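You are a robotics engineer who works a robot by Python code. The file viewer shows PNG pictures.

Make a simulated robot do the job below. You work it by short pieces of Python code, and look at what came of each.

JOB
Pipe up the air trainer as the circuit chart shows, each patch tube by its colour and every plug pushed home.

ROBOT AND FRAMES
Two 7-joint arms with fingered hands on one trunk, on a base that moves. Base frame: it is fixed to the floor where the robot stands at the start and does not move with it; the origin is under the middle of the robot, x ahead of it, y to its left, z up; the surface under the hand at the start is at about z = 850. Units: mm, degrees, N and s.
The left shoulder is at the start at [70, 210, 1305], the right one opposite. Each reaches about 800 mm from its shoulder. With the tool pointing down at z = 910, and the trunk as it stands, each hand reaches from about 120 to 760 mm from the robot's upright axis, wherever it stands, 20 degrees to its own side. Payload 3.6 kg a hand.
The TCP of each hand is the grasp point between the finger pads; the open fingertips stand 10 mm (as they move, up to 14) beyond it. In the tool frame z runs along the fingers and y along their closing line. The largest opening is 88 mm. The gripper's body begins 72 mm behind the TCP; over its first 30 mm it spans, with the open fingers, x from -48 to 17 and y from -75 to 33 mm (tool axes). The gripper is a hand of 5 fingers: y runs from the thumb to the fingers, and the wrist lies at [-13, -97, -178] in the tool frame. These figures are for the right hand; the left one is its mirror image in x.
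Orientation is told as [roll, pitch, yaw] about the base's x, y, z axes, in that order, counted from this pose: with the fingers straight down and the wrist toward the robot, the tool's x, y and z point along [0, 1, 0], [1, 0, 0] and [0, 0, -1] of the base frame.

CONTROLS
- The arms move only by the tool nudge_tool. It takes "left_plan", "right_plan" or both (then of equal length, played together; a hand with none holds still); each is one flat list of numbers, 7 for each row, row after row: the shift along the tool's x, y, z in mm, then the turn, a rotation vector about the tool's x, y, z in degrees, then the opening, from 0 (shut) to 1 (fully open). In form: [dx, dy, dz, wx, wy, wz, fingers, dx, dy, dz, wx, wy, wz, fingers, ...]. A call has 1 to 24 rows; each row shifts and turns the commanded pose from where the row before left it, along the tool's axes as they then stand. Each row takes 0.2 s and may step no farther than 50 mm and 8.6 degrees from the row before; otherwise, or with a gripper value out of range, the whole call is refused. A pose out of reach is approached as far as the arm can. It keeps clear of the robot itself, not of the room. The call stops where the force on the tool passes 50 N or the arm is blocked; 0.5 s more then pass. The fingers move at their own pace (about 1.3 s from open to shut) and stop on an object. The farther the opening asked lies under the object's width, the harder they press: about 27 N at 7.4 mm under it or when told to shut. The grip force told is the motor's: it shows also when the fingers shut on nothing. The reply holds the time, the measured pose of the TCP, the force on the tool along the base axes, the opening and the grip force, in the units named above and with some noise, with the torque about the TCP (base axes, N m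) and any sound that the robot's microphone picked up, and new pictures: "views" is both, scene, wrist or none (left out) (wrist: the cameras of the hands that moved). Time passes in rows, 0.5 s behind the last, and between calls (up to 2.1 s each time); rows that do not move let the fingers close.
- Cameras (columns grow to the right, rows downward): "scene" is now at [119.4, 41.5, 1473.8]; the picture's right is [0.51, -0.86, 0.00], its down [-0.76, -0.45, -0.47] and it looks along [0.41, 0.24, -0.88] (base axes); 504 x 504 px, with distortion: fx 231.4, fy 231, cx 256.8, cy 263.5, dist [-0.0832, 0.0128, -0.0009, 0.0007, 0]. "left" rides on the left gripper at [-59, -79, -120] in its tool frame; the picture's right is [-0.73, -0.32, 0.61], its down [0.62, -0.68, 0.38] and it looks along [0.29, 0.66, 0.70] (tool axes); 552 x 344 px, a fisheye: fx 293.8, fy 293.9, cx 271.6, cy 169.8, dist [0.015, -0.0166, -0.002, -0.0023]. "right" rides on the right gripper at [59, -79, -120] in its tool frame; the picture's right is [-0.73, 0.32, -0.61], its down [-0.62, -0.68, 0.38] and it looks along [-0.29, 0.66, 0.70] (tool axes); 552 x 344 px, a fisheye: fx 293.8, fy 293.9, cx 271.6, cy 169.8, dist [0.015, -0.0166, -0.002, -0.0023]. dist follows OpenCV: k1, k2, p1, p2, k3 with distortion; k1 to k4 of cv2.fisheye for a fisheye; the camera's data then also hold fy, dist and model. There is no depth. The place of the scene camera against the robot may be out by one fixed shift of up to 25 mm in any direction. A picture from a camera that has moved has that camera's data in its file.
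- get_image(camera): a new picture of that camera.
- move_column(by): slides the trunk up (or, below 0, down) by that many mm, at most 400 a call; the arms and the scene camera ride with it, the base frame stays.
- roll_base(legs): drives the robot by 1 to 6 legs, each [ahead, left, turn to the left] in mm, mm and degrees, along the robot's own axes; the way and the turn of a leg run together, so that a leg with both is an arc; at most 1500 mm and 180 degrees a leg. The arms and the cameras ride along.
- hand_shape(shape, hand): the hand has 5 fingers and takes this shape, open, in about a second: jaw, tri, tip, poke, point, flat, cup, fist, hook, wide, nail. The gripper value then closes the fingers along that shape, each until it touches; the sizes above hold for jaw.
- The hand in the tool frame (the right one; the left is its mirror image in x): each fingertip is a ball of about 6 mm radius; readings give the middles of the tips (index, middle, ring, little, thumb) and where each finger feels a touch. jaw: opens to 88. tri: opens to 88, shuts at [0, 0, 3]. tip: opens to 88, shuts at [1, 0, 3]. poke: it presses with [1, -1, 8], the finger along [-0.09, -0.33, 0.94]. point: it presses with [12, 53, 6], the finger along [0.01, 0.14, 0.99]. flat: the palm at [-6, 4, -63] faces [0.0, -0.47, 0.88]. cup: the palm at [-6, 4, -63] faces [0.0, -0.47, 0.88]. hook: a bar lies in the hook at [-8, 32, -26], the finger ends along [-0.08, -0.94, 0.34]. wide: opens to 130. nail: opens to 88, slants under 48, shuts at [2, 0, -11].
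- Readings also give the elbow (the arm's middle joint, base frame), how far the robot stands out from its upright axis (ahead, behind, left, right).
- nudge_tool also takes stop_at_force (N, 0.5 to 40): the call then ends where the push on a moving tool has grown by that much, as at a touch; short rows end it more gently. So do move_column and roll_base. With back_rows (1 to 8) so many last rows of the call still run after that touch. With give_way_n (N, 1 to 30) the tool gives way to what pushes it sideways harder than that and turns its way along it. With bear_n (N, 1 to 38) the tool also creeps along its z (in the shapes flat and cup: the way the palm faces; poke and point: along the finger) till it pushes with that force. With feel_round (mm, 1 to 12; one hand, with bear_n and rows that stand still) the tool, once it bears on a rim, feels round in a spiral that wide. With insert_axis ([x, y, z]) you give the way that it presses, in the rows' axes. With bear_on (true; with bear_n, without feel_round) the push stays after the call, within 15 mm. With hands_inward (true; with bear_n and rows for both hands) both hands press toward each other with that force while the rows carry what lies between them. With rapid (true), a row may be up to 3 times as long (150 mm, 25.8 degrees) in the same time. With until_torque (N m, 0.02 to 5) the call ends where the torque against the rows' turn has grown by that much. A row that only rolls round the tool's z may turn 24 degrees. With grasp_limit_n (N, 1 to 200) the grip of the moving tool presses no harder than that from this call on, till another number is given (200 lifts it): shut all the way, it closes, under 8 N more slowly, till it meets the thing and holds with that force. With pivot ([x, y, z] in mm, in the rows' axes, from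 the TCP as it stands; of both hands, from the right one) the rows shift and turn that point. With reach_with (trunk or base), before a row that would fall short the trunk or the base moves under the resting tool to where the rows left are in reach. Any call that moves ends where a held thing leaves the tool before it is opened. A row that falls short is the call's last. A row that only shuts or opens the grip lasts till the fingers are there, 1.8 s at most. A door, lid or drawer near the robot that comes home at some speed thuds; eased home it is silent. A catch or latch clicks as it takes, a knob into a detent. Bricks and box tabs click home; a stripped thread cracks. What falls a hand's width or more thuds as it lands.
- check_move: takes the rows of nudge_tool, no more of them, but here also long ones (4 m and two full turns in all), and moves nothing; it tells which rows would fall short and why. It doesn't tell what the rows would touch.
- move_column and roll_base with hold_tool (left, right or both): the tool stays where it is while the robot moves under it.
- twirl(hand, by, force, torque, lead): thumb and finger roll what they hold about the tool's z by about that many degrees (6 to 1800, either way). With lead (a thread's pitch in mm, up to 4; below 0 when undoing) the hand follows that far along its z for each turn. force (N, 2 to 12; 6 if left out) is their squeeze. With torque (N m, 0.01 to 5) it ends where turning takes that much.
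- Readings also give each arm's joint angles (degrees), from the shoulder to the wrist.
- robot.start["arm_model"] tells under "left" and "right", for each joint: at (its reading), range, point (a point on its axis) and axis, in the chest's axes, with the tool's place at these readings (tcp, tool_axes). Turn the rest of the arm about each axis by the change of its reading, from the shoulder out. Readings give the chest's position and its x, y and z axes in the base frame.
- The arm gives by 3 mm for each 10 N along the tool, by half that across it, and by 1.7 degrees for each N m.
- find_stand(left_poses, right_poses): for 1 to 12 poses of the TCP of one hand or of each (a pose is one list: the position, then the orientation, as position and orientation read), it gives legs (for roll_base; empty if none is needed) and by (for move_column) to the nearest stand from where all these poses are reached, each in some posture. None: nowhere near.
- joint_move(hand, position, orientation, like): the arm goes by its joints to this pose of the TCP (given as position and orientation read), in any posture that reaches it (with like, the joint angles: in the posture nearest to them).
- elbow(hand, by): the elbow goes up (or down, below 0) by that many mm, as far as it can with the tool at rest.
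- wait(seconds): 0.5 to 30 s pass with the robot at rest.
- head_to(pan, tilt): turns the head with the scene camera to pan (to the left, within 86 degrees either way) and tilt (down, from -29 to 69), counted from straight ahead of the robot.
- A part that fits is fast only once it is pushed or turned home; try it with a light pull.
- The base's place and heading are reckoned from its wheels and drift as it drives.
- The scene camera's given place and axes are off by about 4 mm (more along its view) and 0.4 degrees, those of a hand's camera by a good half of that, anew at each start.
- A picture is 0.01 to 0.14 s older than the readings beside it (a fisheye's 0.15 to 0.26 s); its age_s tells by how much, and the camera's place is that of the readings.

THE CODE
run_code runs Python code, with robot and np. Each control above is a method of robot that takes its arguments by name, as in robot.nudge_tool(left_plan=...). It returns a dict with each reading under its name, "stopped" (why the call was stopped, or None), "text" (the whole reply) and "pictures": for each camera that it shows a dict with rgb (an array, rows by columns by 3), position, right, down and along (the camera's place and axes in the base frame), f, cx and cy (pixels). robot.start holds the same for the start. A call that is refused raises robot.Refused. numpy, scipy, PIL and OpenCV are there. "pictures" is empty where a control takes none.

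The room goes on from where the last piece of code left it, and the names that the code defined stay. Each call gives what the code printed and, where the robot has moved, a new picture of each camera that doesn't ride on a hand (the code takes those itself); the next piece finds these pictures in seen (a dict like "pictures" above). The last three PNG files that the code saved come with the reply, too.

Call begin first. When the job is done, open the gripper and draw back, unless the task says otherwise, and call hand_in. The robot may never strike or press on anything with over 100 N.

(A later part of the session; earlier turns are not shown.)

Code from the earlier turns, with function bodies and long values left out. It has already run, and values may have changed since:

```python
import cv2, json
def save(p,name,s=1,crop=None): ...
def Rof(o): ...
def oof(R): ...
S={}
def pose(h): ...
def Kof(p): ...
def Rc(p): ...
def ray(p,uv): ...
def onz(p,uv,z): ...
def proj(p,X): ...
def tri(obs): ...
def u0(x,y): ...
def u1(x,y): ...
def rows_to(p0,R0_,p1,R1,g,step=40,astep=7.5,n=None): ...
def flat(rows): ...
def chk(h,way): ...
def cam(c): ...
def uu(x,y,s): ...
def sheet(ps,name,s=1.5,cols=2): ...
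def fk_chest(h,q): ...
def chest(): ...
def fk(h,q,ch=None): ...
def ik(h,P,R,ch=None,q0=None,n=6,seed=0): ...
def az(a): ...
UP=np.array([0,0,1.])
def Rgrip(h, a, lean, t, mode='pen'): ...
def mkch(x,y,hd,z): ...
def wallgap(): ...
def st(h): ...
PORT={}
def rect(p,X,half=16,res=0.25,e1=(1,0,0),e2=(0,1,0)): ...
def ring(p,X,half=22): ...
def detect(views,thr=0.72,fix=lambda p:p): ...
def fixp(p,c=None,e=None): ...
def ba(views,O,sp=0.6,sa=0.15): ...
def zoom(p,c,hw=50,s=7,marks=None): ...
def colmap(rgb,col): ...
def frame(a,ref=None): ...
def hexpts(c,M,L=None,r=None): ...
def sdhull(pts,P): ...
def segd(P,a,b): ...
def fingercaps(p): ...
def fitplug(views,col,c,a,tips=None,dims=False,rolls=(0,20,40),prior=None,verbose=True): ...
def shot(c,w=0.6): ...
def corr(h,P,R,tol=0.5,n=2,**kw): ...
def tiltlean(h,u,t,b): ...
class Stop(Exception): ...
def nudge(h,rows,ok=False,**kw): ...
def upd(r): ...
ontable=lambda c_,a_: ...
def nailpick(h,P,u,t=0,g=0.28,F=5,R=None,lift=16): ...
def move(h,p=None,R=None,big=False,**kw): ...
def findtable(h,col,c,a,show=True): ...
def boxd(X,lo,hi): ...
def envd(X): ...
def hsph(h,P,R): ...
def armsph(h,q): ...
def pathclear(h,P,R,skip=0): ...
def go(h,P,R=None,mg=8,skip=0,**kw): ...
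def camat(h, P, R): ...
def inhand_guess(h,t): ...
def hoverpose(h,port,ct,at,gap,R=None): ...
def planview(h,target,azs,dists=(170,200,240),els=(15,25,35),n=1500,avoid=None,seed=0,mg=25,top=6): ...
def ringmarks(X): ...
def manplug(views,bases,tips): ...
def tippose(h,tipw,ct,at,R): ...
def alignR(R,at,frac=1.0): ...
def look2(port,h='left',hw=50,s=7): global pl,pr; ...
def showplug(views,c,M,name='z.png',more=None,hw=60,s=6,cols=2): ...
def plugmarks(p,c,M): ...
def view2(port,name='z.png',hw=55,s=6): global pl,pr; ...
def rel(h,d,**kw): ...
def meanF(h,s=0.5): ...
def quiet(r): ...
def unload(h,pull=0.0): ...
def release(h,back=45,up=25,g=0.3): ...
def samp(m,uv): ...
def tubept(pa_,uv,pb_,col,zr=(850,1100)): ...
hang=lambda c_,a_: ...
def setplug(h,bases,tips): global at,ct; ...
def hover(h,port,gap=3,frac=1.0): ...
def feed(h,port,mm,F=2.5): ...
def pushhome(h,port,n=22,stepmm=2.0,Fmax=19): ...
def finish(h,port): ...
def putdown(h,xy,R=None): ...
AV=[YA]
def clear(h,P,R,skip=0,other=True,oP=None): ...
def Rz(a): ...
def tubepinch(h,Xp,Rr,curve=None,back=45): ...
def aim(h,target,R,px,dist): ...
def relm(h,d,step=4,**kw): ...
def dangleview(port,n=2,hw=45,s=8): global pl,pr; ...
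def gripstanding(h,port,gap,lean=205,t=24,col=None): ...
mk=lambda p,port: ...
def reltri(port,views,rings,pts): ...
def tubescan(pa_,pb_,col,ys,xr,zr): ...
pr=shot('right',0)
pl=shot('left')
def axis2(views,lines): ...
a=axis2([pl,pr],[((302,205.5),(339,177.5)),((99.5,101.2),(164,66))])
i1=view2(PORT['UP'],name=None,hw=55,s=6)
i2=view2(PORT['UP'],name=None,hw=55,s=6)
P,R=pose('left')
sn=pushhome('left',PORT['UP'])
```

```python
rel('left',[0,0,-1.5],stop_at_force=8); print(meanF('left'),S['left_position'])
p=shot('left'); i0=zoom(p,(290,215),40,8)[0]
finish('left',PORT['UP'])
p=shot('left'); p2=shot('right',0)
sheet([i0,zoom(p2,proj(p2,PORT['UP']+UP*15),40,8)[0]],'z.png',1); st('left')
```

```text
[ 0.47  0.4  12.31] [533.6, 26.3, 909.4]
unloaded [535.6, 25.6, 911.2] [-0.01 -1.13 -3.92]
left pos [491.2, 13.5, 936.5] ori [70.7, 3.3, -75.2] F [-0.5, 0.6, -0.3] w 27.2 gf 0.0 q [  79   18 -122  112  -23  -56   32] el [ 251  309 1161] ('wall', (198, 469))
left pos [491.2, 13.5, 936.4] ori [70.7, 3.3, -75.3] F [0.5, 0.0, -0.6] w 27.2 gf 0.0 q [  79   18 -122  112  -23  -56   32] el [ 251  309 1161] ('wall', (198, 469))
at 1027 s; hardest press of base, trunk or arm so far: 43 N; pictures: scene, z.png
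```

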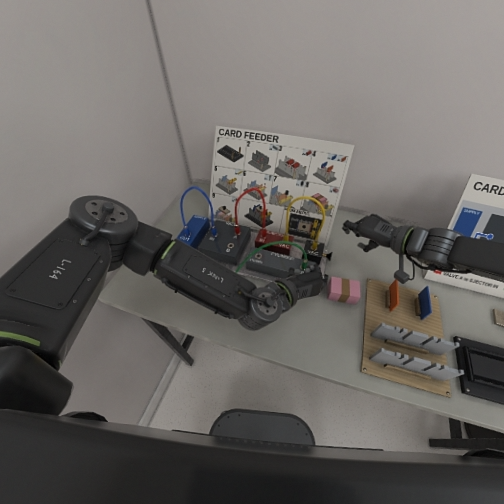

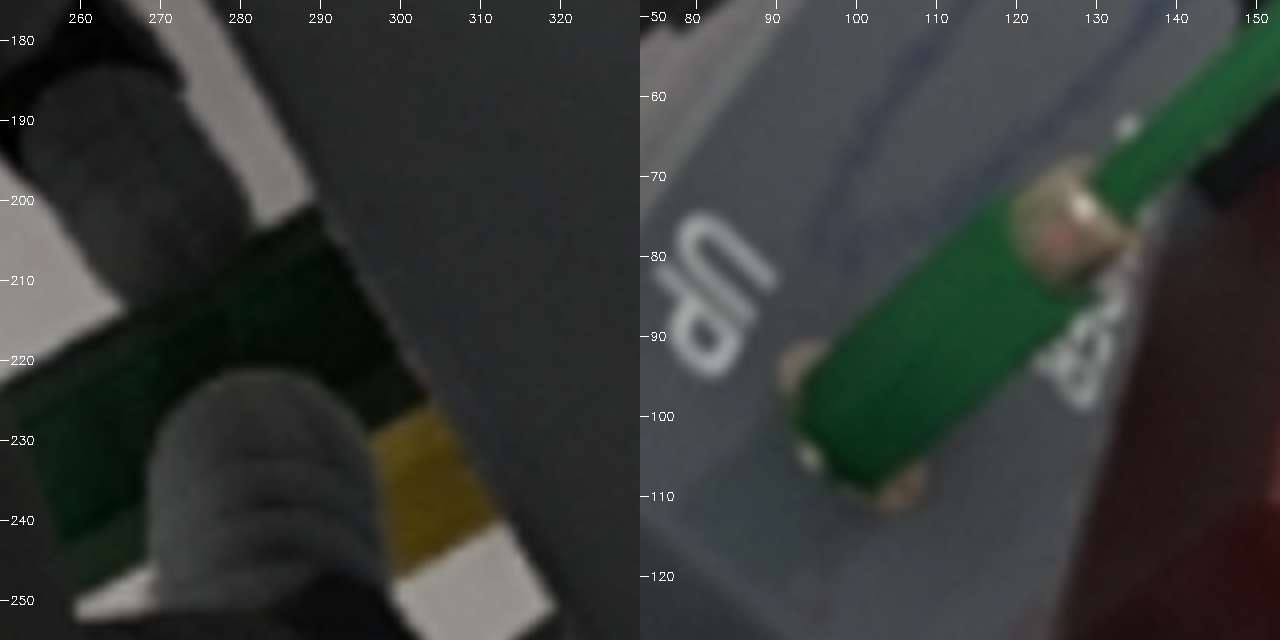

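```python
pl=shot('left'); pr=shot('right',0); ps=shot('scene')
from PIL import Image
sheet([zoom(pl,(276,172),172,2)[0] if False else cv2.resize(pl['rgb'],None,fx=2,fy=2),cv2.resize(pr['rgb'],None,fx=2,fy=2)],'z.png',1) if False else None
save(cv2.resize(pl['rgb'],None,fx=2,fy=2),'a.png') if False else None
Image.fromarray(np.vstack([cv2.resize(pl['rgb'],None,fx=2,fy=2),cv2.resize(pr['rgb'],None,fx=2,fy=2)])).save('a.png')
Image.fromarray(zoom(ps,(260,260),80,6)[0]).save('b.png')
print(AV if len(str(AV))<500 else [np.shape(a) for a in AV])
```

```text
[(17, 3), (17, 3), (17, 3)]
at 1028 s; hardest press of base, trunk or arm so far: 43 N; pictures: scene, a.png, b.png
```

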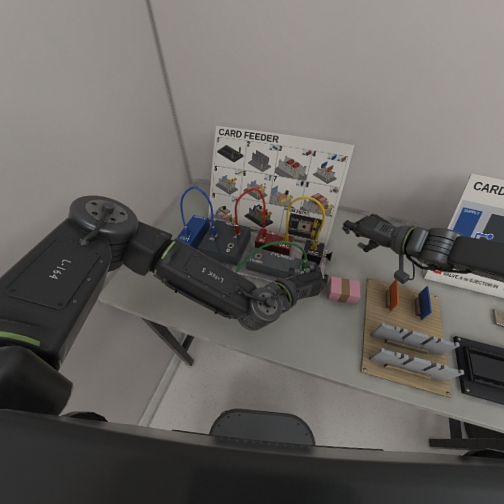

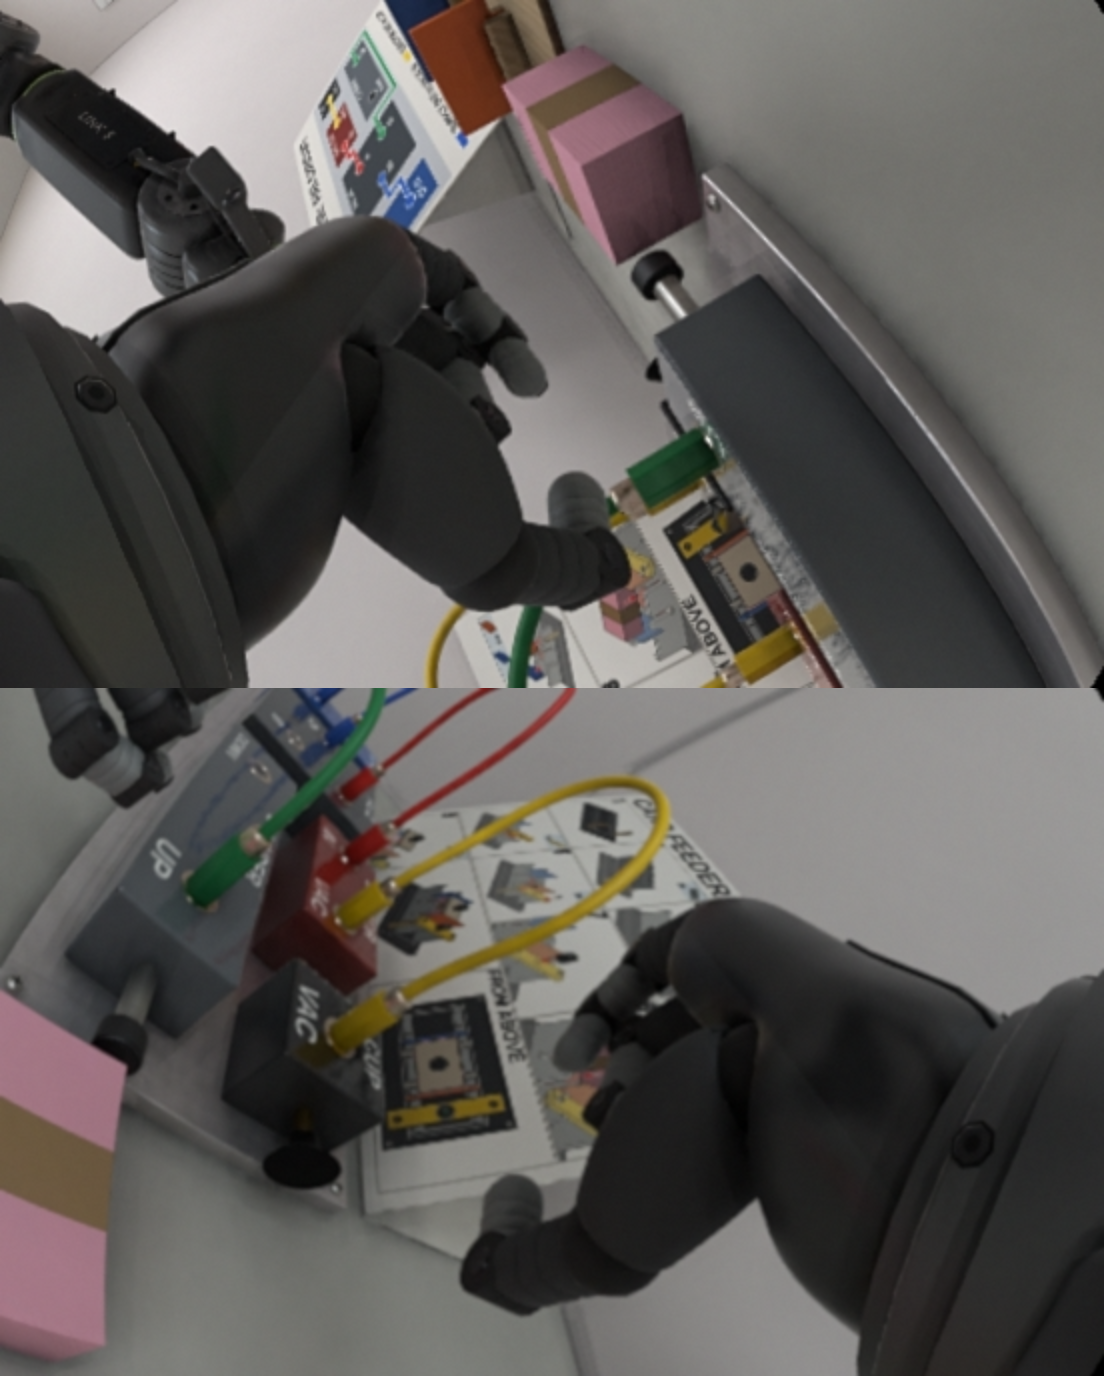

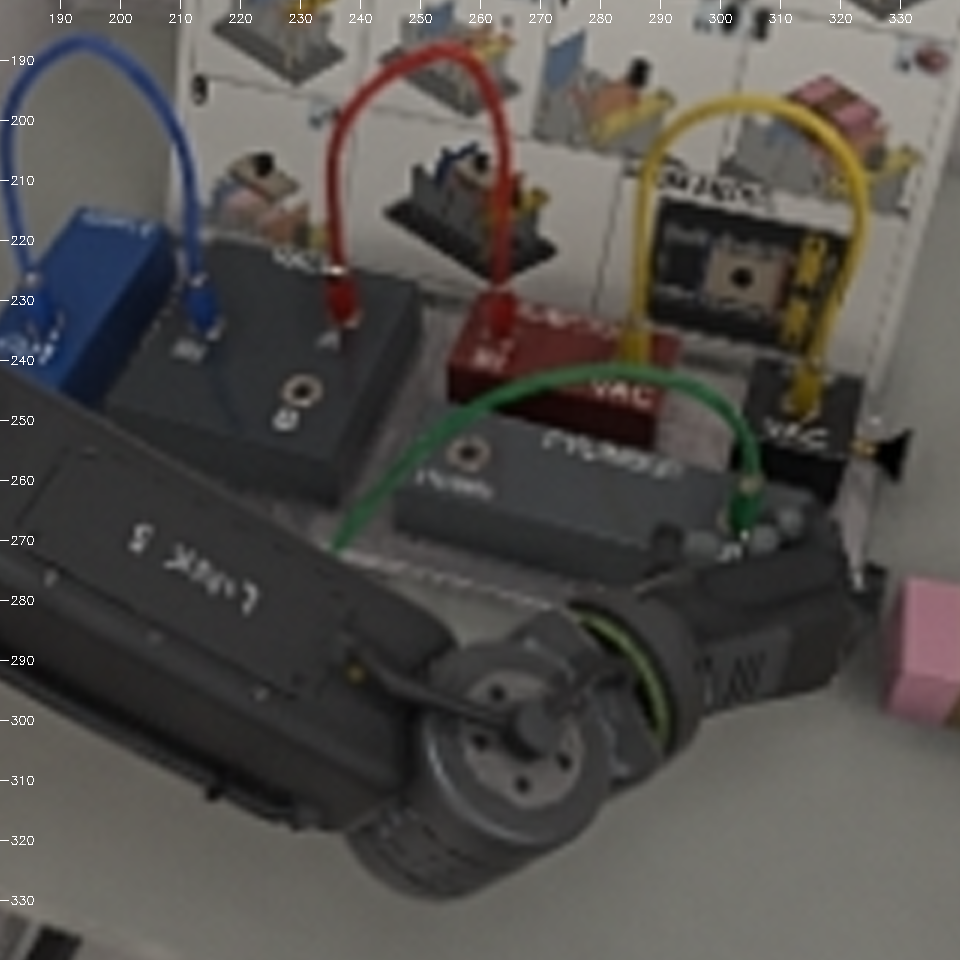

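```python
go('left',[450,0,1000],step=25)
go('left',[440,20,1080],[55,0,-65],step=30)
go('right',[590,-100,1080],step=25)
T=np.array([450,190,900.])
P,R=aim('left',T,[35,0,-45],(400,150),230); print(P,{k:round(v) for k,v in clear('left',P,R).items()})
print(chk('left',P,R))
```

```text
left pos [451.6, 2.5, 999.3] ori [70.6, 3.2, -75.3] F [-0.3, 0.2, -0.4] w 27.2 gf 0.0 q [  87   20 -120  127  -14  -66   26] el [ 254  313 1198] ('wall', (194, 476))
left pos [438.9, 19.4, 1079.5] ori [55.2, 0.0, -65.2] F [-0.3, 1.0, 0.3] w 27.2 gf 0.0 q [  98   24 -106  135   20  -68   28] el [ 243  332 1266] ('wall', (173, 478))
  >> right hand out of reach, approached as far as the arm can: row 5 (row 5: joint 3, 5 at its end (1 is at the shoulder); short by 5.0 mm and 0.0 degrees)
right pos [593.2, -99.6, 1077.4] ori [-17.2, -28.3, 80.4] F [0.9, -0.4, 0.2] w 35.2 gf 0.1 q [ 130   66 -147  114 -165   -6 -117] el [ 354 -468 1299] 
[ 438.14  228.81 1006.04] {'table': 151, 'trainer': 105, 'card': 243, 'wall': 292, 'back': 334, 'pink': 275, 'board': 336, 'chart': 529, 'other': 289, 'tubes': 105}
Traceback (most recent call last):
  File "code122", line 6, in <module>
    print(chk('left',P,R))
          ~~~^^^^^^^^^^^^
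TypeError: chk() takes 2 positional arguments but 3 were given
at 1032 s; hardest press of base, trunk or arm so far: 43 N; pictures: scene
```

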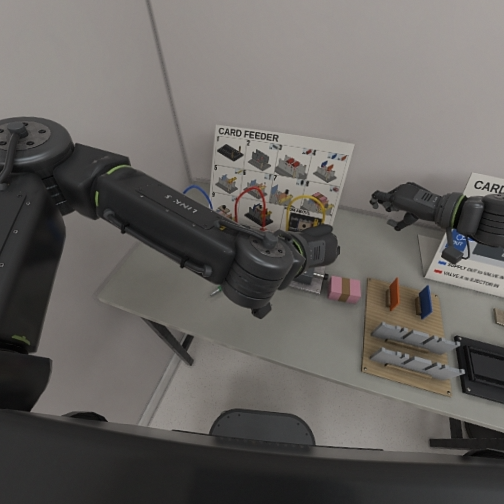

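```python
go('right',[510,-119,1111],[-5,0,40],step=30)
go('left',[430,250,1050],[35,0,-45],step=30)
pl=shot('left'); ps=shot('scene')
Image.fromarray(cv2.resize(pl['rgb'],None,fx=2,fy=2)).save('a.png')
Image.fromarray(zoom(ps,(260,260),80,6)[0]).save('b.png')
```

```text
  >> right hand out of reach, approached as far as the arm can: row 1 (row 1: joint 3, 5 at its end (1 is at the shoulder); short by 14.0 mm and 6.0 degrees)
right pos [592.0, -98.2, 1077.2] ori [-17.3, -28.3, 80.0] F [-0.6, -0.3, 0.2] w 35.2 gf 0.1 q [ 130   66 -147  114 -165   -6 -117] el [ 354 -468 1299] 
left pos [429.3, 249.7, 1048.8] ori [34.7, -0.2, -44.6] F [0.1, 0.8, -0.1] w 27.2 gf 0.1 q [ 105   61 -114  128   45  -44   13] el [  79  438 1268] ('wall', (48, 275))
at 1037 s; hardest press of base, trunk or arm so far: 43 N; pictures: scene, a.png, b.png
```

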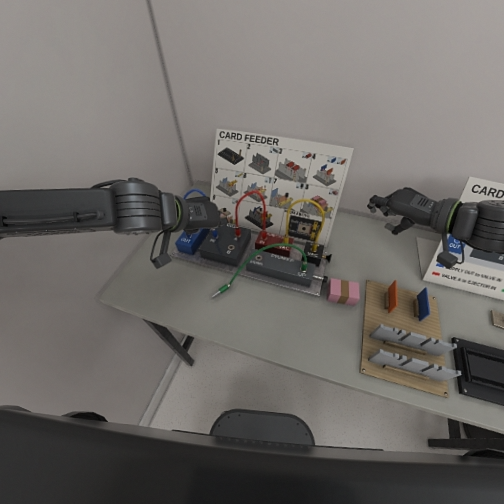

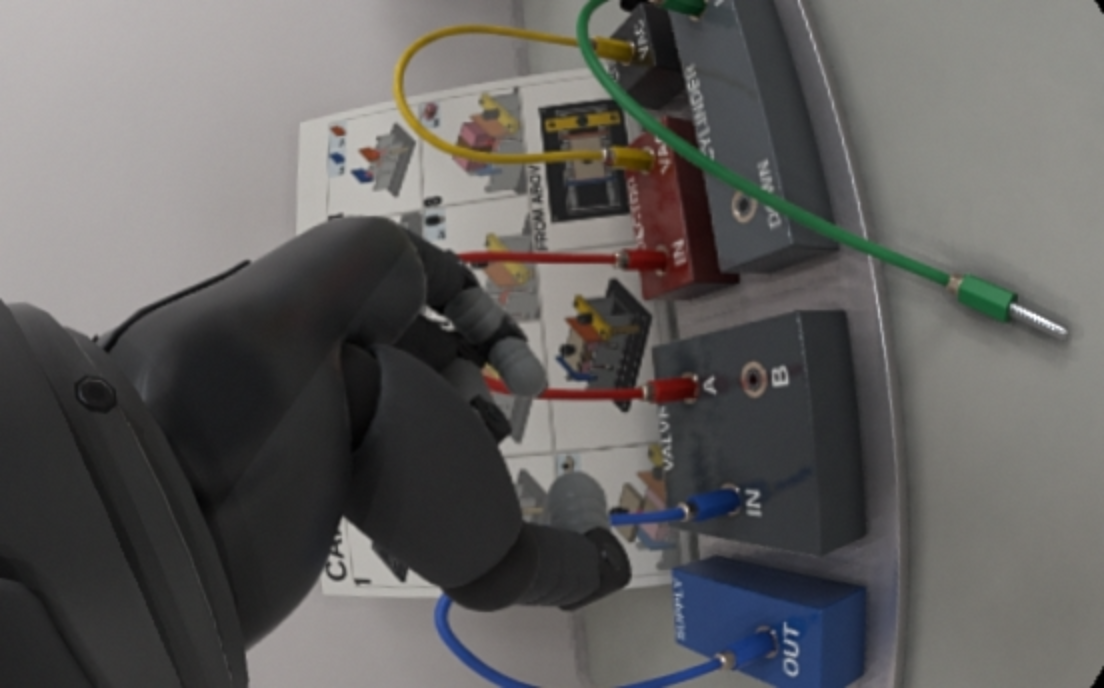

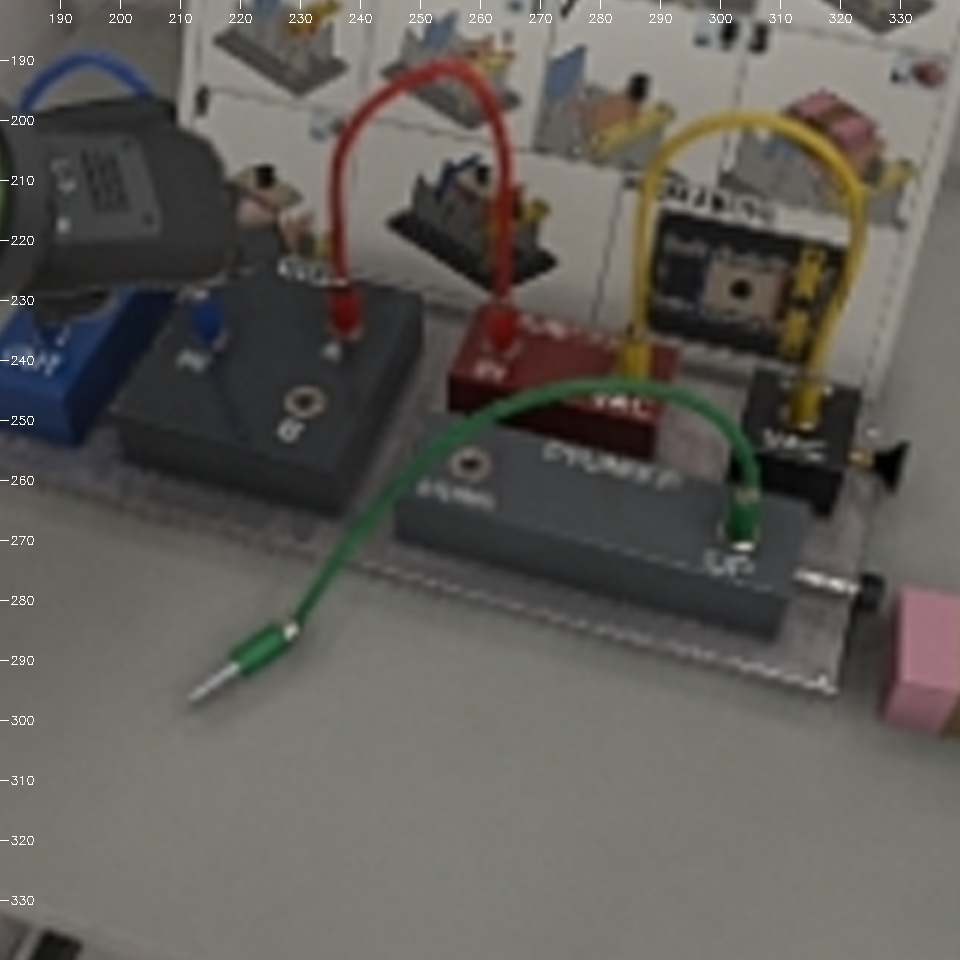

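```python
pa=pl
go('left',[490,230,1085],[10,10,-40],step=30)
pb=shot('left')
Image.fromarray(cv2.resize(pb['rgb'],None,fx=2,fy=2)).save('a.png')
print(pa['position'],pb['position'])
TP=tubescan(pa,pb,'green',[50,70,90,110,130,150,170,185,200],(410,540),(850,1015))
```

```text
left pos [489.2, 230.0, 1085.9] ori [9.9, 10.3, -40.3] F [-0.3, 0.2, -0.6] w 27.2 gf 0.1 q [ 111   40 -111   97  100  -54  -10] el [ 168  389 1316] ('wall', (107, 288))
[ 291.    223.92 1115.78] [ 396.64  209.99 1209.46]
Traceback (most recent call last):
  File "code124", line 6, in <module>
    TP=tubescan(pa,pb,'green',[50,70,90,110,130,150,170,185,200],(410,540),(850,1015))
  File "code97", line 6, in tubescan
    out=[]; ma=cv2.GaussianBlur(colmap(pa_['rgb'],col),(0,0),1.2); mb=cv2.GaussianBlur(colmap(pb_['rgb'],col),(0,0),1.2)
                                ~~~~~~^^^^^^^^^^^^^^^^
  File "code21", line 5, in colmap
    return {'y':(R+Gc)/2-B-8,'g':Gc-(R*0.75+B*0.25)-4,'r':R-(Gc+B)/2-6,'b':B-(R+Gc)/2-2}[col]
           ~~~~~~~~~~~~~~~~~~~~~~~~~~~~~~~~~~~~~~~~~~~~~~~~~~~~~~~~~~~~~~~~~~~~~~~~~~~~~^^^^^
KeyError: 'green'
at 1039 s; hardest press of base, trunk or arm so far: 43 N; pictures: scene, a.png
```

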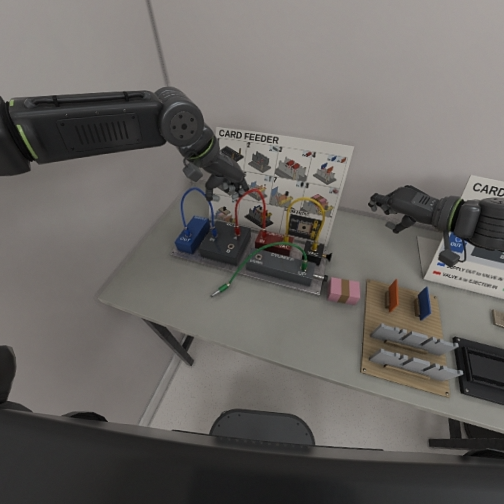

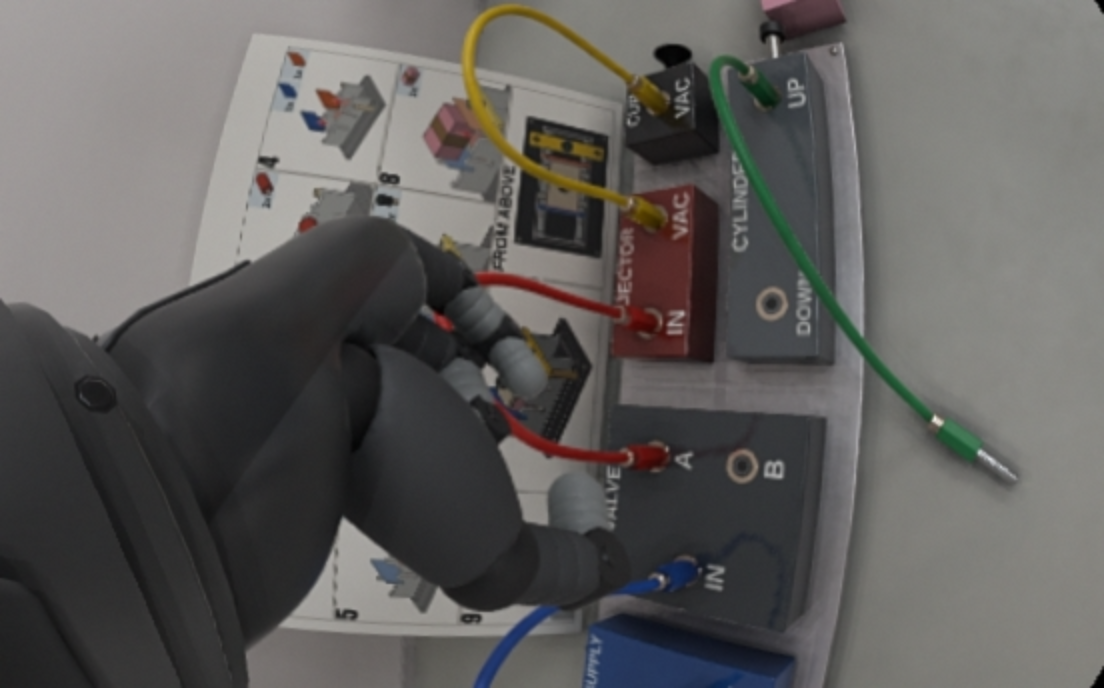

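```python
TP=tubescan(pa,pb,'g',[50,70,90,110,130,150,170,185,200,215],(410,540),(860,1010))
fe,e=tri([(pa,(477,143)),(pb,(467.5,212))]); tipg,e2=tri([(pa,(534,167)),(pb,(508.5,240))]); print(fe,e,tipg,e2)
print(tri([(pa,(376.5,190)),(pb,(371,233))]),PORT['B'])
TP=np.array(TP)
```

```text
[526.97  50.   976.67] 34 [1.2 0.  0.8]
[524.45  70.   979.7 ] 25 [0.8 0.  0. ]
[515.87  90.   979.53] 28 [0.6 0.  0.3]
[503.23 110.   978.94] 41 [0.8 0.  0.7]
[490.98 130.   971.2 ] 44 [1.2 0.  2.5]
[478.53 150.   951.68] 43 [1.3 0.  3.6]
[464.34 170.   917.58] 40 [1.4 0.  5.6]
[450.06 185.   886.81] 42 [1.5 0.  7.3]
[428.88 200.   863.44] 42 [1.  0.  2.4]
[410.14 215.   860.84] 38 [0.3 0.  0.8]
[417.84 208.09 855.86] [0.9, 0.9] [362.22 231.55 850.67] [0.6, 0.6]
(array([517.12, 248.84, 897.28]), [0.9, 0.9]) [513.42 246.68 901.64]
at 1039 s; hardest press of base, trunk or arm so far: 43 N; pictures: none, as the robot has not moved
```

```python
from scipy.interpolate import splprep, splev
pts=np.vstack([TP[1:9],fe])
tck,u=splprep(pts.T,s=6); cur=np.array(splev(np.linspace(0,1,200),tck)).T
sl=np.r_[0,np.cumsum(np.linalg.norm(np.diff(cur[::-1],axis=0),axis=1))][::-1]
for L in (70,80,90):
    i=np.abs(sl-L).argmin(); Xp=cur[i]; a=cur[i+3]-cur[i-3]; a/=np.linalg.norm(a)
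    for t in (24,35,45):
        Rr=Rgrip('right',a,UP,t); Pr=Xp-Rr@np.array([1.5,0,-13])
        print(L,t,Xp,a,oof(Rr),{k:round(v) for k,v in clear('right',Pr,Rr,other=False).items() if v<60})
```

```text
70 24 [457.62 177.53 902.27] [-0.38  0.39 -0.84] [-33.37   0.    44.19] {'table': 37, 'trainer': -3}
70 35 [457.62 177.53 902.27] [-0.38  0.39 -0.84] [-22.37   0.    44.19] {'table': 36, 'trainer': -3}
70 45 [457.62 177.53 902.27] [-0.38  0.39 -0.84] [-12.37   0.    44.19] {'table': 36, 'trainer': -3}
80 24 [461.44 173.39 911.27] [-0.35  0.39 -0.85] [-34.31   0.    41.27] {'table': 46, 'trainer': 4}
80 35 [461.44 173.39 911.27] [-0.35  0.39 -0.85] [-23.31   0.    41.27] {'table': 45, 'trainer': 4}
80 45 [461.44 173.39 911.27] [-0.35  0.39 -0.85] [-13.31   0.    41.27] {'table': 45, 'trainer': 5}
90 24 [464.64 169.59 919.32] [-0.33  0.41 -0.85] [-34.11  -0.    38.87] {'table': 54, 'trainer': 7}
90 35 [464.64 169.59 919.32] [-0.33  0.41 -0.85] [-23.11   0.    38.87] {'table': 53, 'trainer': 6}
90 45 [464.64 169.59 919.32] [-0.33  0.41 -0.85] [-13.11   0.    38.87] {'table': 53, 'trainer': 6}
(h, P, R, ch=None, q0=None, n=6, seed=0)
at 1039 s; hardest press of base, trunk or arm so far: 43 N; pictures: none, as the robot has not moved
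```

```python
i=np.abs(sl-88).argmin(); Xp=cur[i]; a=cur[i+3]-cur[i-3]; a/=np.linalg.norm(a)
print(AV[-1].round()[::2] , AV[1].round()[::2])
for t in (24,35):
    Rr=Rgrip('right',a,UP,t); Pr=Xp-Rr@np.array([1.5,0,-13]); print(t,oof(Rr),ik('right',Pr,Rr,q0=[132,64,-125,131,-105,59,-130]),ik('right',Pr,Rr))
for ori in ([-10,0,0],[-10,0,15],[-10,15,15],[0,0,10],[0,15,10],[-20,0,10],[-20,15,10],[0,25,10]):
    R=Rof(ori); out=[]
    for X in ([513,205,1030],[513,205,1005]):
        P=np.array(X)-R@np.array([1.5,0,-13]); out.append({k:round(v) for k,v in clear('right',P,R,other=False).items() if v<60})
    q=camat('right',P,R)
    print(ori,out,R[:,2],proj(q,PORT['B']),proj(q,PORT['B']+UP*60),ik('right',P,R))
```

```text
[[ 569.  253.  912.]
 [ 569.  253.  952.]
 [ 569.  253.  992.]
 [ 569.  253. 1032.]
 [ 590.  175.  912.]
 [ 590.  175.  952.]
 [ 590.  175.  992.]
 [ 590.  175. 1032.]
 [ 579.  214. 1072.]] [[ 499.  391.  912.]
 [ 499.  391.  952.]
 [ 499.  391.  992.]
 [ 499.  391. 1032.]
 [ 534.  315.  911.]
 [ 534.  315.  951.]
 [ 534.  315.  991.]
 [ 534.  315. 1031.]
 [ 517.  353. 1071.]]
24 [-34.25   0.    39.44] (array([  93.44,  -15.41, -128.39,   78.99, -125.04,   76.38, -100.17]), np.float64(0.10879481592797097), np.float64(4.622050283572804)) (array([ 19.54, -23.  , -39.35,  80.8 , -45.56, -81.  ,   6.58]), np.float64(6.9400402273264605), np.float64(0.0))
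35 [-23.25   0.    39.44] (array([  94.55,   -9.2 , -126.09,   84.27, -126.59,   68.81,  -95.18]), np.float64(0.07159633952141745), np.float64(12.18622778820395)) (array([  94.48,   -9.14, -126.  ,   84.33,   53.31,  -68.92,   84.82]), np.float64(0.07192000148505602), np.float64(12.082762193263221))
[-10, 0, 0] [{'tubes': 20}, {'tubes': 22}] [ 0.   -0.17 -0.98] [129.26 200.99] [166.47 180.73] (array([ 103.12,  -18.89, -126.62,   58.8 ,  -94.47,   74.8 ,  -83.71]), np.float64(0.12908311681198686), np.float64(4.107435897585447))
[-10, 0, 15] [{'tubes': 19}, {'tubes': 21}] [ 0.04 -0.17 -0.98] [139.01 191.45] [178.35 169.07] (array([ 104.33,  -13.02, -124.24,   68.46,   77.79,  -67.42,   89.81]), np.float64(0.07930319259193376), np.float64(9.978100085418049))
[-10, 15, 15] [{'tubes': 7}, {'tubes': 12}] [-0.2  -0.23 -0.95] [161.68 164.39] [191.67 154.12] (array([ 102.08,  -14.92, -123.84,   54.27,   97.41,  -68.58,   69.25]), np.float64(0.10730708959286109), np.float64(8.076134789281213))
[0, 0, 10] [{'tubes': 20}, {'tubes': 22}] [ 0.  0. -1.] [151.08 212.01] [178.78 184.83] (array([ 104.63,   -8.68, -123.01,   74.  ,   74.57,  -63.26,  101.61]), np.float64(0.052517356994593235), np.float64(14.318920083235597))
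[0, 15, 10] [{'tubes': 7}, {'tubes': 13}] [-0.25 -0.04 -0.97] [170.97 184.45] [190.12 169.64] (array([ 103.15,   -9.4 , -122.25,   62.1 ,   95.81,  -62.52,   81.9 ]), np.float64(0.05963084485677835), np.float64(13.599210533588362))
[-20, 0, 10] [{'tubes': 20}, {'tubes': 23}] [ 0.06 -0.34 -0.94] [121.9  174.85] [171.95 159.74] (array([ 101.55,  -21.3 , -126.78,   55.33,   83.02,  -77.3 ,   82.48]), np.float64(0.14526301139609907), np.float64(1.7019871896769416))
[-20, 15, 10] [{'tubes': 8}, {'tubes': 14}] [-0.18 -0.38 -0.91] [147.18 148.13] [186.24 145.28] (array([  97.19,  -23.  , -124.07,   39.19,   95.59,  -80.07,   62.71]), np.float64(0.26556762839315406), np.float64(0.0))
[0, 25, 10] [{'tubes': 0}, {'tubes': 10}] [-0.42 -0.07 -0.91] [184.8  166.41] [198.08 159.54] (array([ 100.85,  -11.85, -123.1 ,   50.49,  110.28,  -66.36,   68.05]), np.float64(0.10040117465147694), np.float64(11.154495287311946))
at 1039 s; hardest press of base, trunk or arm so far: 43 N; pictures: none, as the robot has not moved
```

```python
q0=np.array(S['right_joint_angles'] if 'right_joint_angles' in S else [130,66,-147,114,-165,-6,-117],float)
print([k for k in S if 'right' in k])
q1=np.array([132,64,-125,131,-105,59,-130.])
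ok=True
for s_ in np.linspace(0,1,7):
    p,R,_=fk('right',q0+(q1-q0)*s_); c=clear('right',p,R); print(p.round(),oof(R).round(),min(c.values()).__round__())
    ok&=min(c.values())>30
if ok:
    r=upd(robot.joint_move(hand='right',position=[510,-119,1111],orientation=[-5,0,40],like=list(q1))); print(r['stopped']); st('right')
```

```text
['right_position', 'right_orientation', 'right_contact_force', 'right_ft_torque', 'right_grip_width', 'right_finger_force', 'right_shape', 'right_fingertips', 'right_joint angles', 'right_elbow', "right joints allow a turn about the tool's z of", 'right hand out of reach, approached as far as the arm can', 'stopped in row 7 (right hand)', 'stopped in row 4 (right hand)', 'right_mean force']
[ 591.  -99. 1084.] [-17. -29.  80.] 106
[ 600.  -91. 1105.] [-14. -30.  70.] 108
[ 602.  -90. 1117.] [-11. -28.  60.] 114
[ 593.  -92. 1121.] [ -7. -24.  52.] 118
[ 574.  -99. 1120.] [ -5. -17.  45.] 123
[ 546. -109. 1116.] [-4. -9. 41.] 132
[ 509. -123. 1113.] [-4.  1. 40.] 151
None
right pos [508.7, -118.3, 1110.8] ori [-5.1, 0.0, 40.1] F [0.3, -0.2, -0.1] w 35.2 gf 0.0 q [ 129   65 -122  132 -107   60 -130] el [ 358 -459 1320]
at 1040 s; hardest press of base, trunk or arm so far: 43 N; pictures: scene
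```

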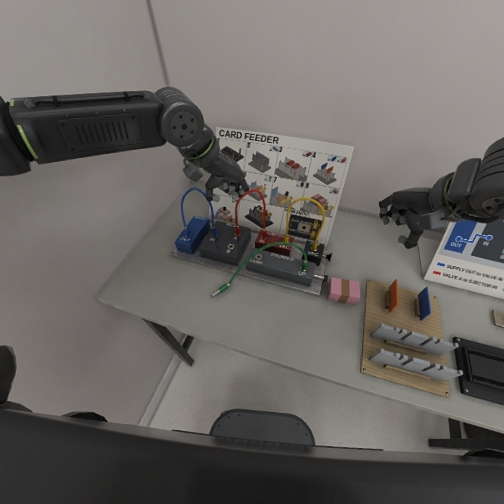

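```python
go('left',[430,320,1070],[35,0,-45],step=30)
Rr=Rgrip('right',a,UP,31); Pr=Xp-Rr@np.array([1.5,0,-13])
go('right',[450,100,1090],[-15,0,40],step=30)
go('right',Pr-Rr[:,2]*90,Rr,step=20); corr('right',Pr-Rr[:,2]*90,Rr,n=1)
pr=shot('right'); pl=shot('left',0)
sheet([zoom(p,proj(p,Xp),90,4,[(proj(p,cur),(0,255,255)),(proj(p,Xp),(255,0,0))])[0] for p in(pl,pr)],'z.png',1)
```

```text
left pos [428.1, 318.3, 1069.8] ori [35.2, 0.2, -44.7] F [0.4, 1.4, 0.3] w 27.2 gf 0.0 q [ 112   69 -117  122   62  -38   -8] el [  30  446 1275] ('wall', (34, 207))
right pos [450.2, 102.3, 1089.8] ori [-15.0, -0.1, 40.1] F [-0.4, 0.8, 0.2] w 35.2 gf 0.0 q [ 121   12 -114  113 -110   70  -98] el [ 415 -203 1381] 
right pos [442.8, 194.0, 985.1] ori [-27.2, -0.1, 39.4] F [-0.4, 0.0, 0.7] w 35.2 gf 0.1 q [ 100  -12 -116   86 -120   80 -102] el [ 392  -74 1275]
at 1049 s; hardest press of base, trunk or arm so far: 43 N; pictures: scene, z.png
```

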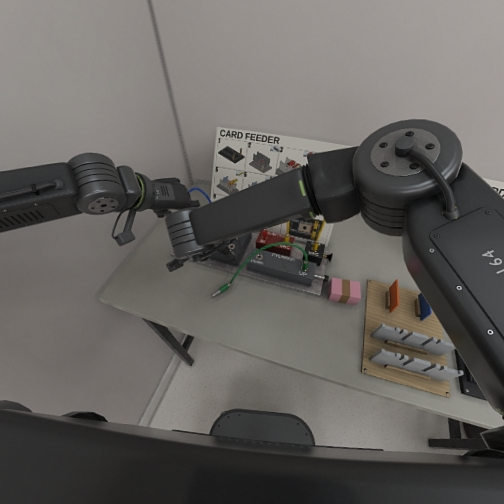

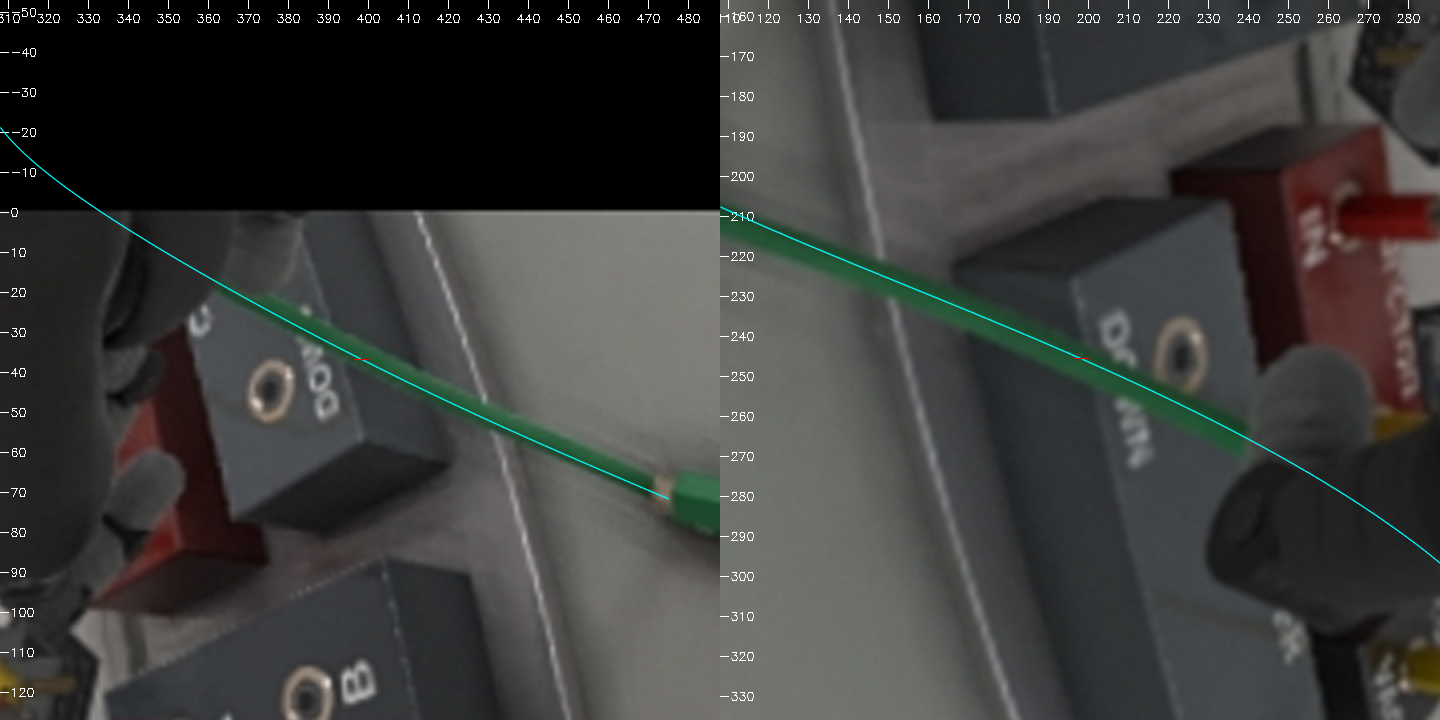

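```python
dX=np.array([-0.8,-1.2,0]); tubepinch('right',Xp+dX,Rr,cur+dX); st('right')
```

```text
[467.68 163.72 906.44] [-27.25   0.    39.44] {'table': 52, 'trainer': 6, 'card': 166, 'wall': 365, 'back': 306, 'pink': 201, 'board': 278, 'chart': 490, 'other': 71, 'tubes': 86}
right pos [453.9, 180.3, 946.4] ori [-27.2, 0.0, 39.4] F [-0.6, -0.1, 0.4] w 31.6 gf 0.0 q [  92   -9 -116   85 -129   80 -102] el [ 402  -82 1238] 
right pos [467.0, 165.2, 907.6] ori [-27.1, 0.1, 39.4] F [-1.0, 0.3, -0.3] w 31.6 gf 0.0 q [  84   -5 -115   84 -137   80 -104] el [ 413 -100 1199] 
[2.9, 3.4, -10.7] [1.7, -10.7, -10.9] None
right pos [468.5, 162.6, 905.8] ori [-27.2, 0.1, 39.6] F [-0.6, -0.4, 0.4] w 0.3 gf 4.9 q [  84   -5 -116   84 -138   80 -104] el [ 409 -104 1195]
at 1058 s; hardest press of base, trunk or arm so far: 43 N; pictures: scene, n.png
```

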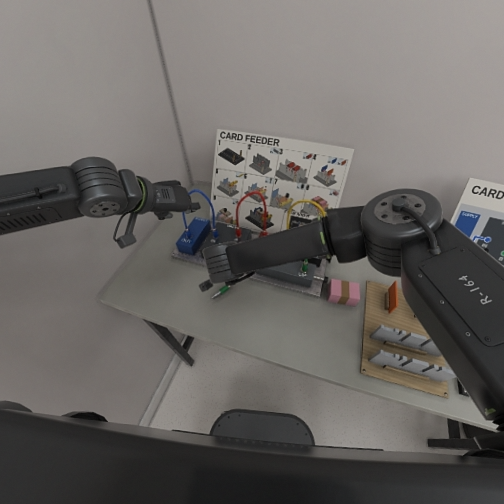

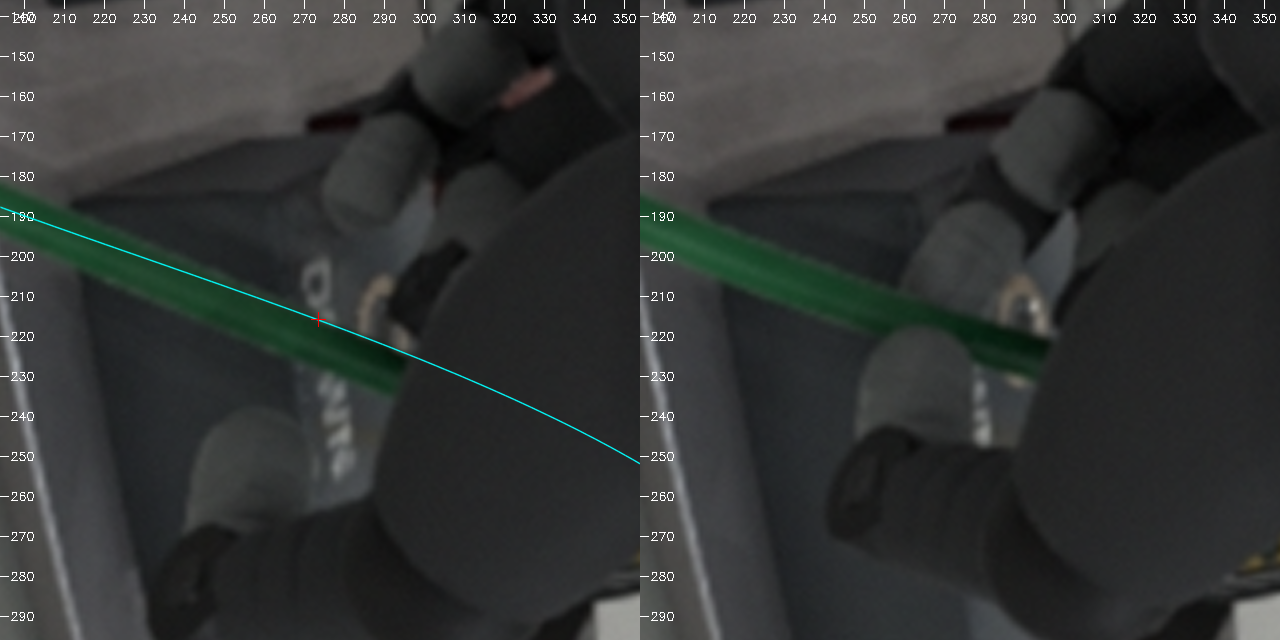

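```python
P,R=pose('right')
move('right',P+[-3,0,60],[-22,0,35],step=10,stop_at_force=4)
pr=shot('right'); pl=shot('left',0)
Image.fromarray(np.vstack([cv2.resize(pl['rgb'],None,fx=2,fy=2),cv2.resize(pr['rgb'],None,fx=2,fy=2)])).save('a.png')
```

```text
right pos [464.4, 162.9, 964.9] ori [-22.3, -0.3, 34.5] F [-0.1, -0.7, -0.3] w 0.3 gf 4.8 q [  93   -3 -113   89 -129   81  -99] el [ 419 -110 1250]
at 1061 s; hardest press of base, trunk or arm so far: 43 N; pictures: scene, a.png
```

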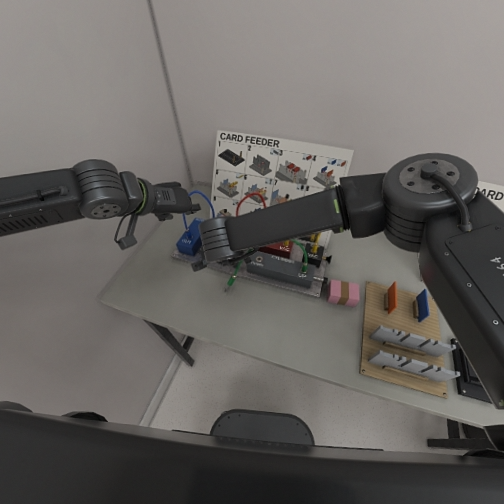

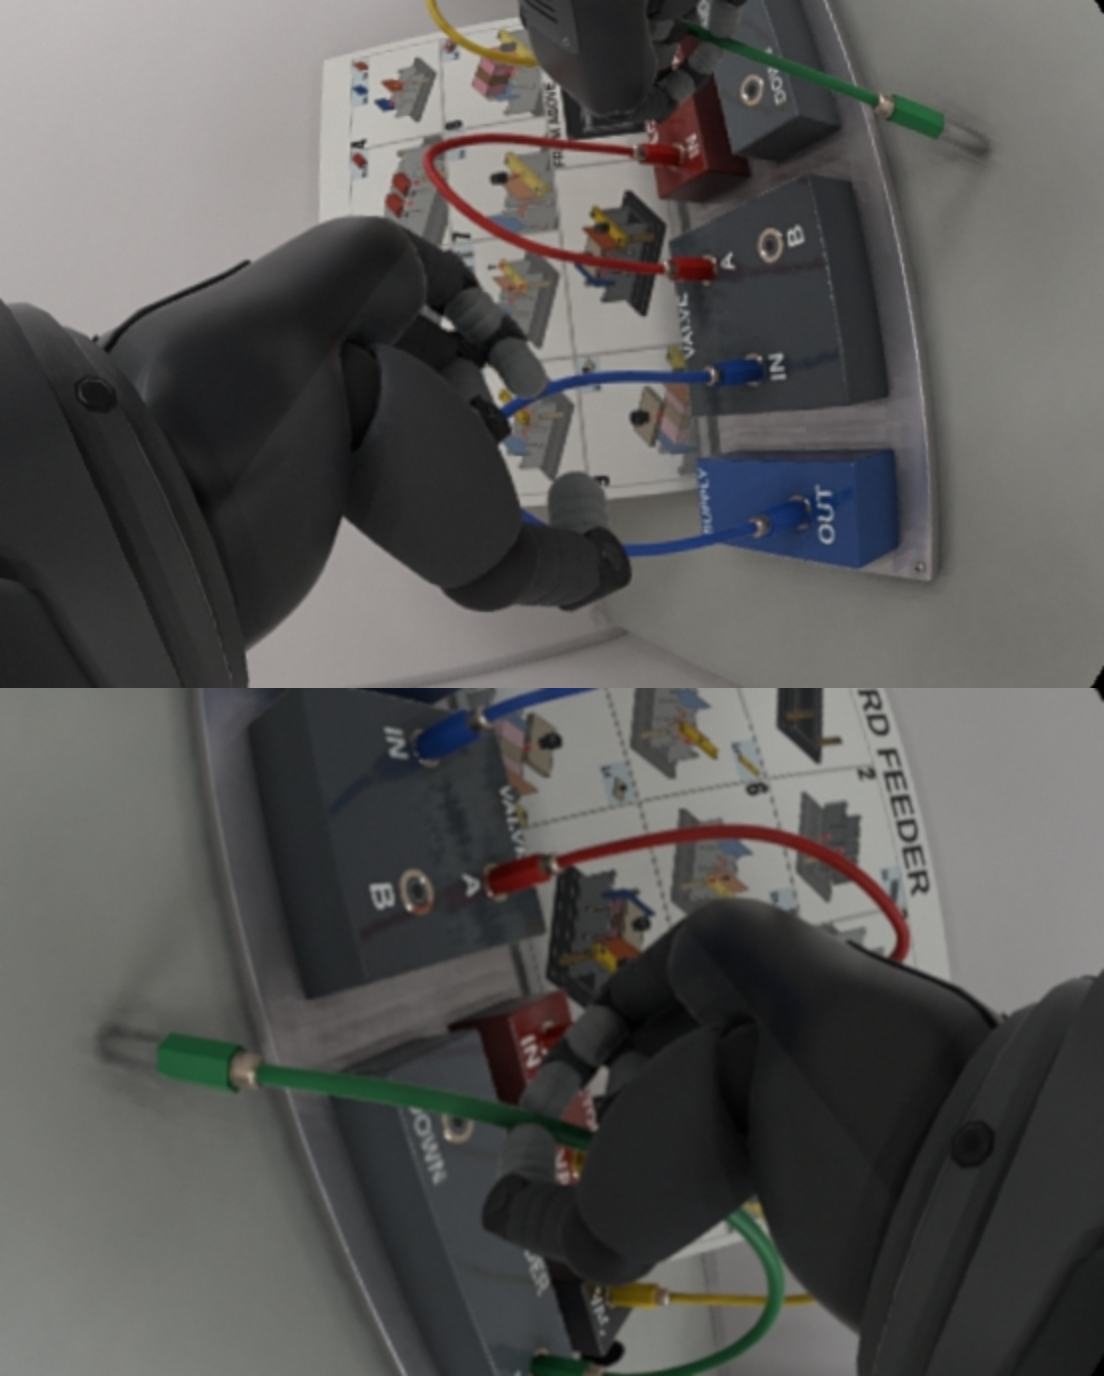

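```python
go('right',[468,165,1040],[-8,0,20],step=10,stop_at_force=4)
upd(robot.wait(seconds=1.5))
go('left',[410,290,1030],[45,0,-55],step=25)
pr=shot('right'); pl=shot('left',0)
Image.fromarray(np.vstack([cv2.resize(pl['rgb'],None,fx=2,fy=2),cv2.resize(pr['rgb'],None,fx=2,fy=2)])).save('a.png')
```

```text
right pos [467.9, 165.3, 1039.7] ori [-7.8, 0.1, 20.3] F [-0.8, 0.0, -1.5] w 0.3 gf 4.6 q [ 107    0 -113   93 -112   76  -84] el [ 417 -132 1320] 
left pos [410.8, 288.8, 1029.6] ori [44.8, -0.3, -54.9] F [-0.5, -0.3, -0.1] w 27.2 gf 0.0 q [ 102   72 -118  130   37  -30   -2] el [  18  449 1242] ('wall', (30, 222))
at 1069 s; hardest press of base, trunk or arm so far: 43 N; pictures: scene, a.png
```

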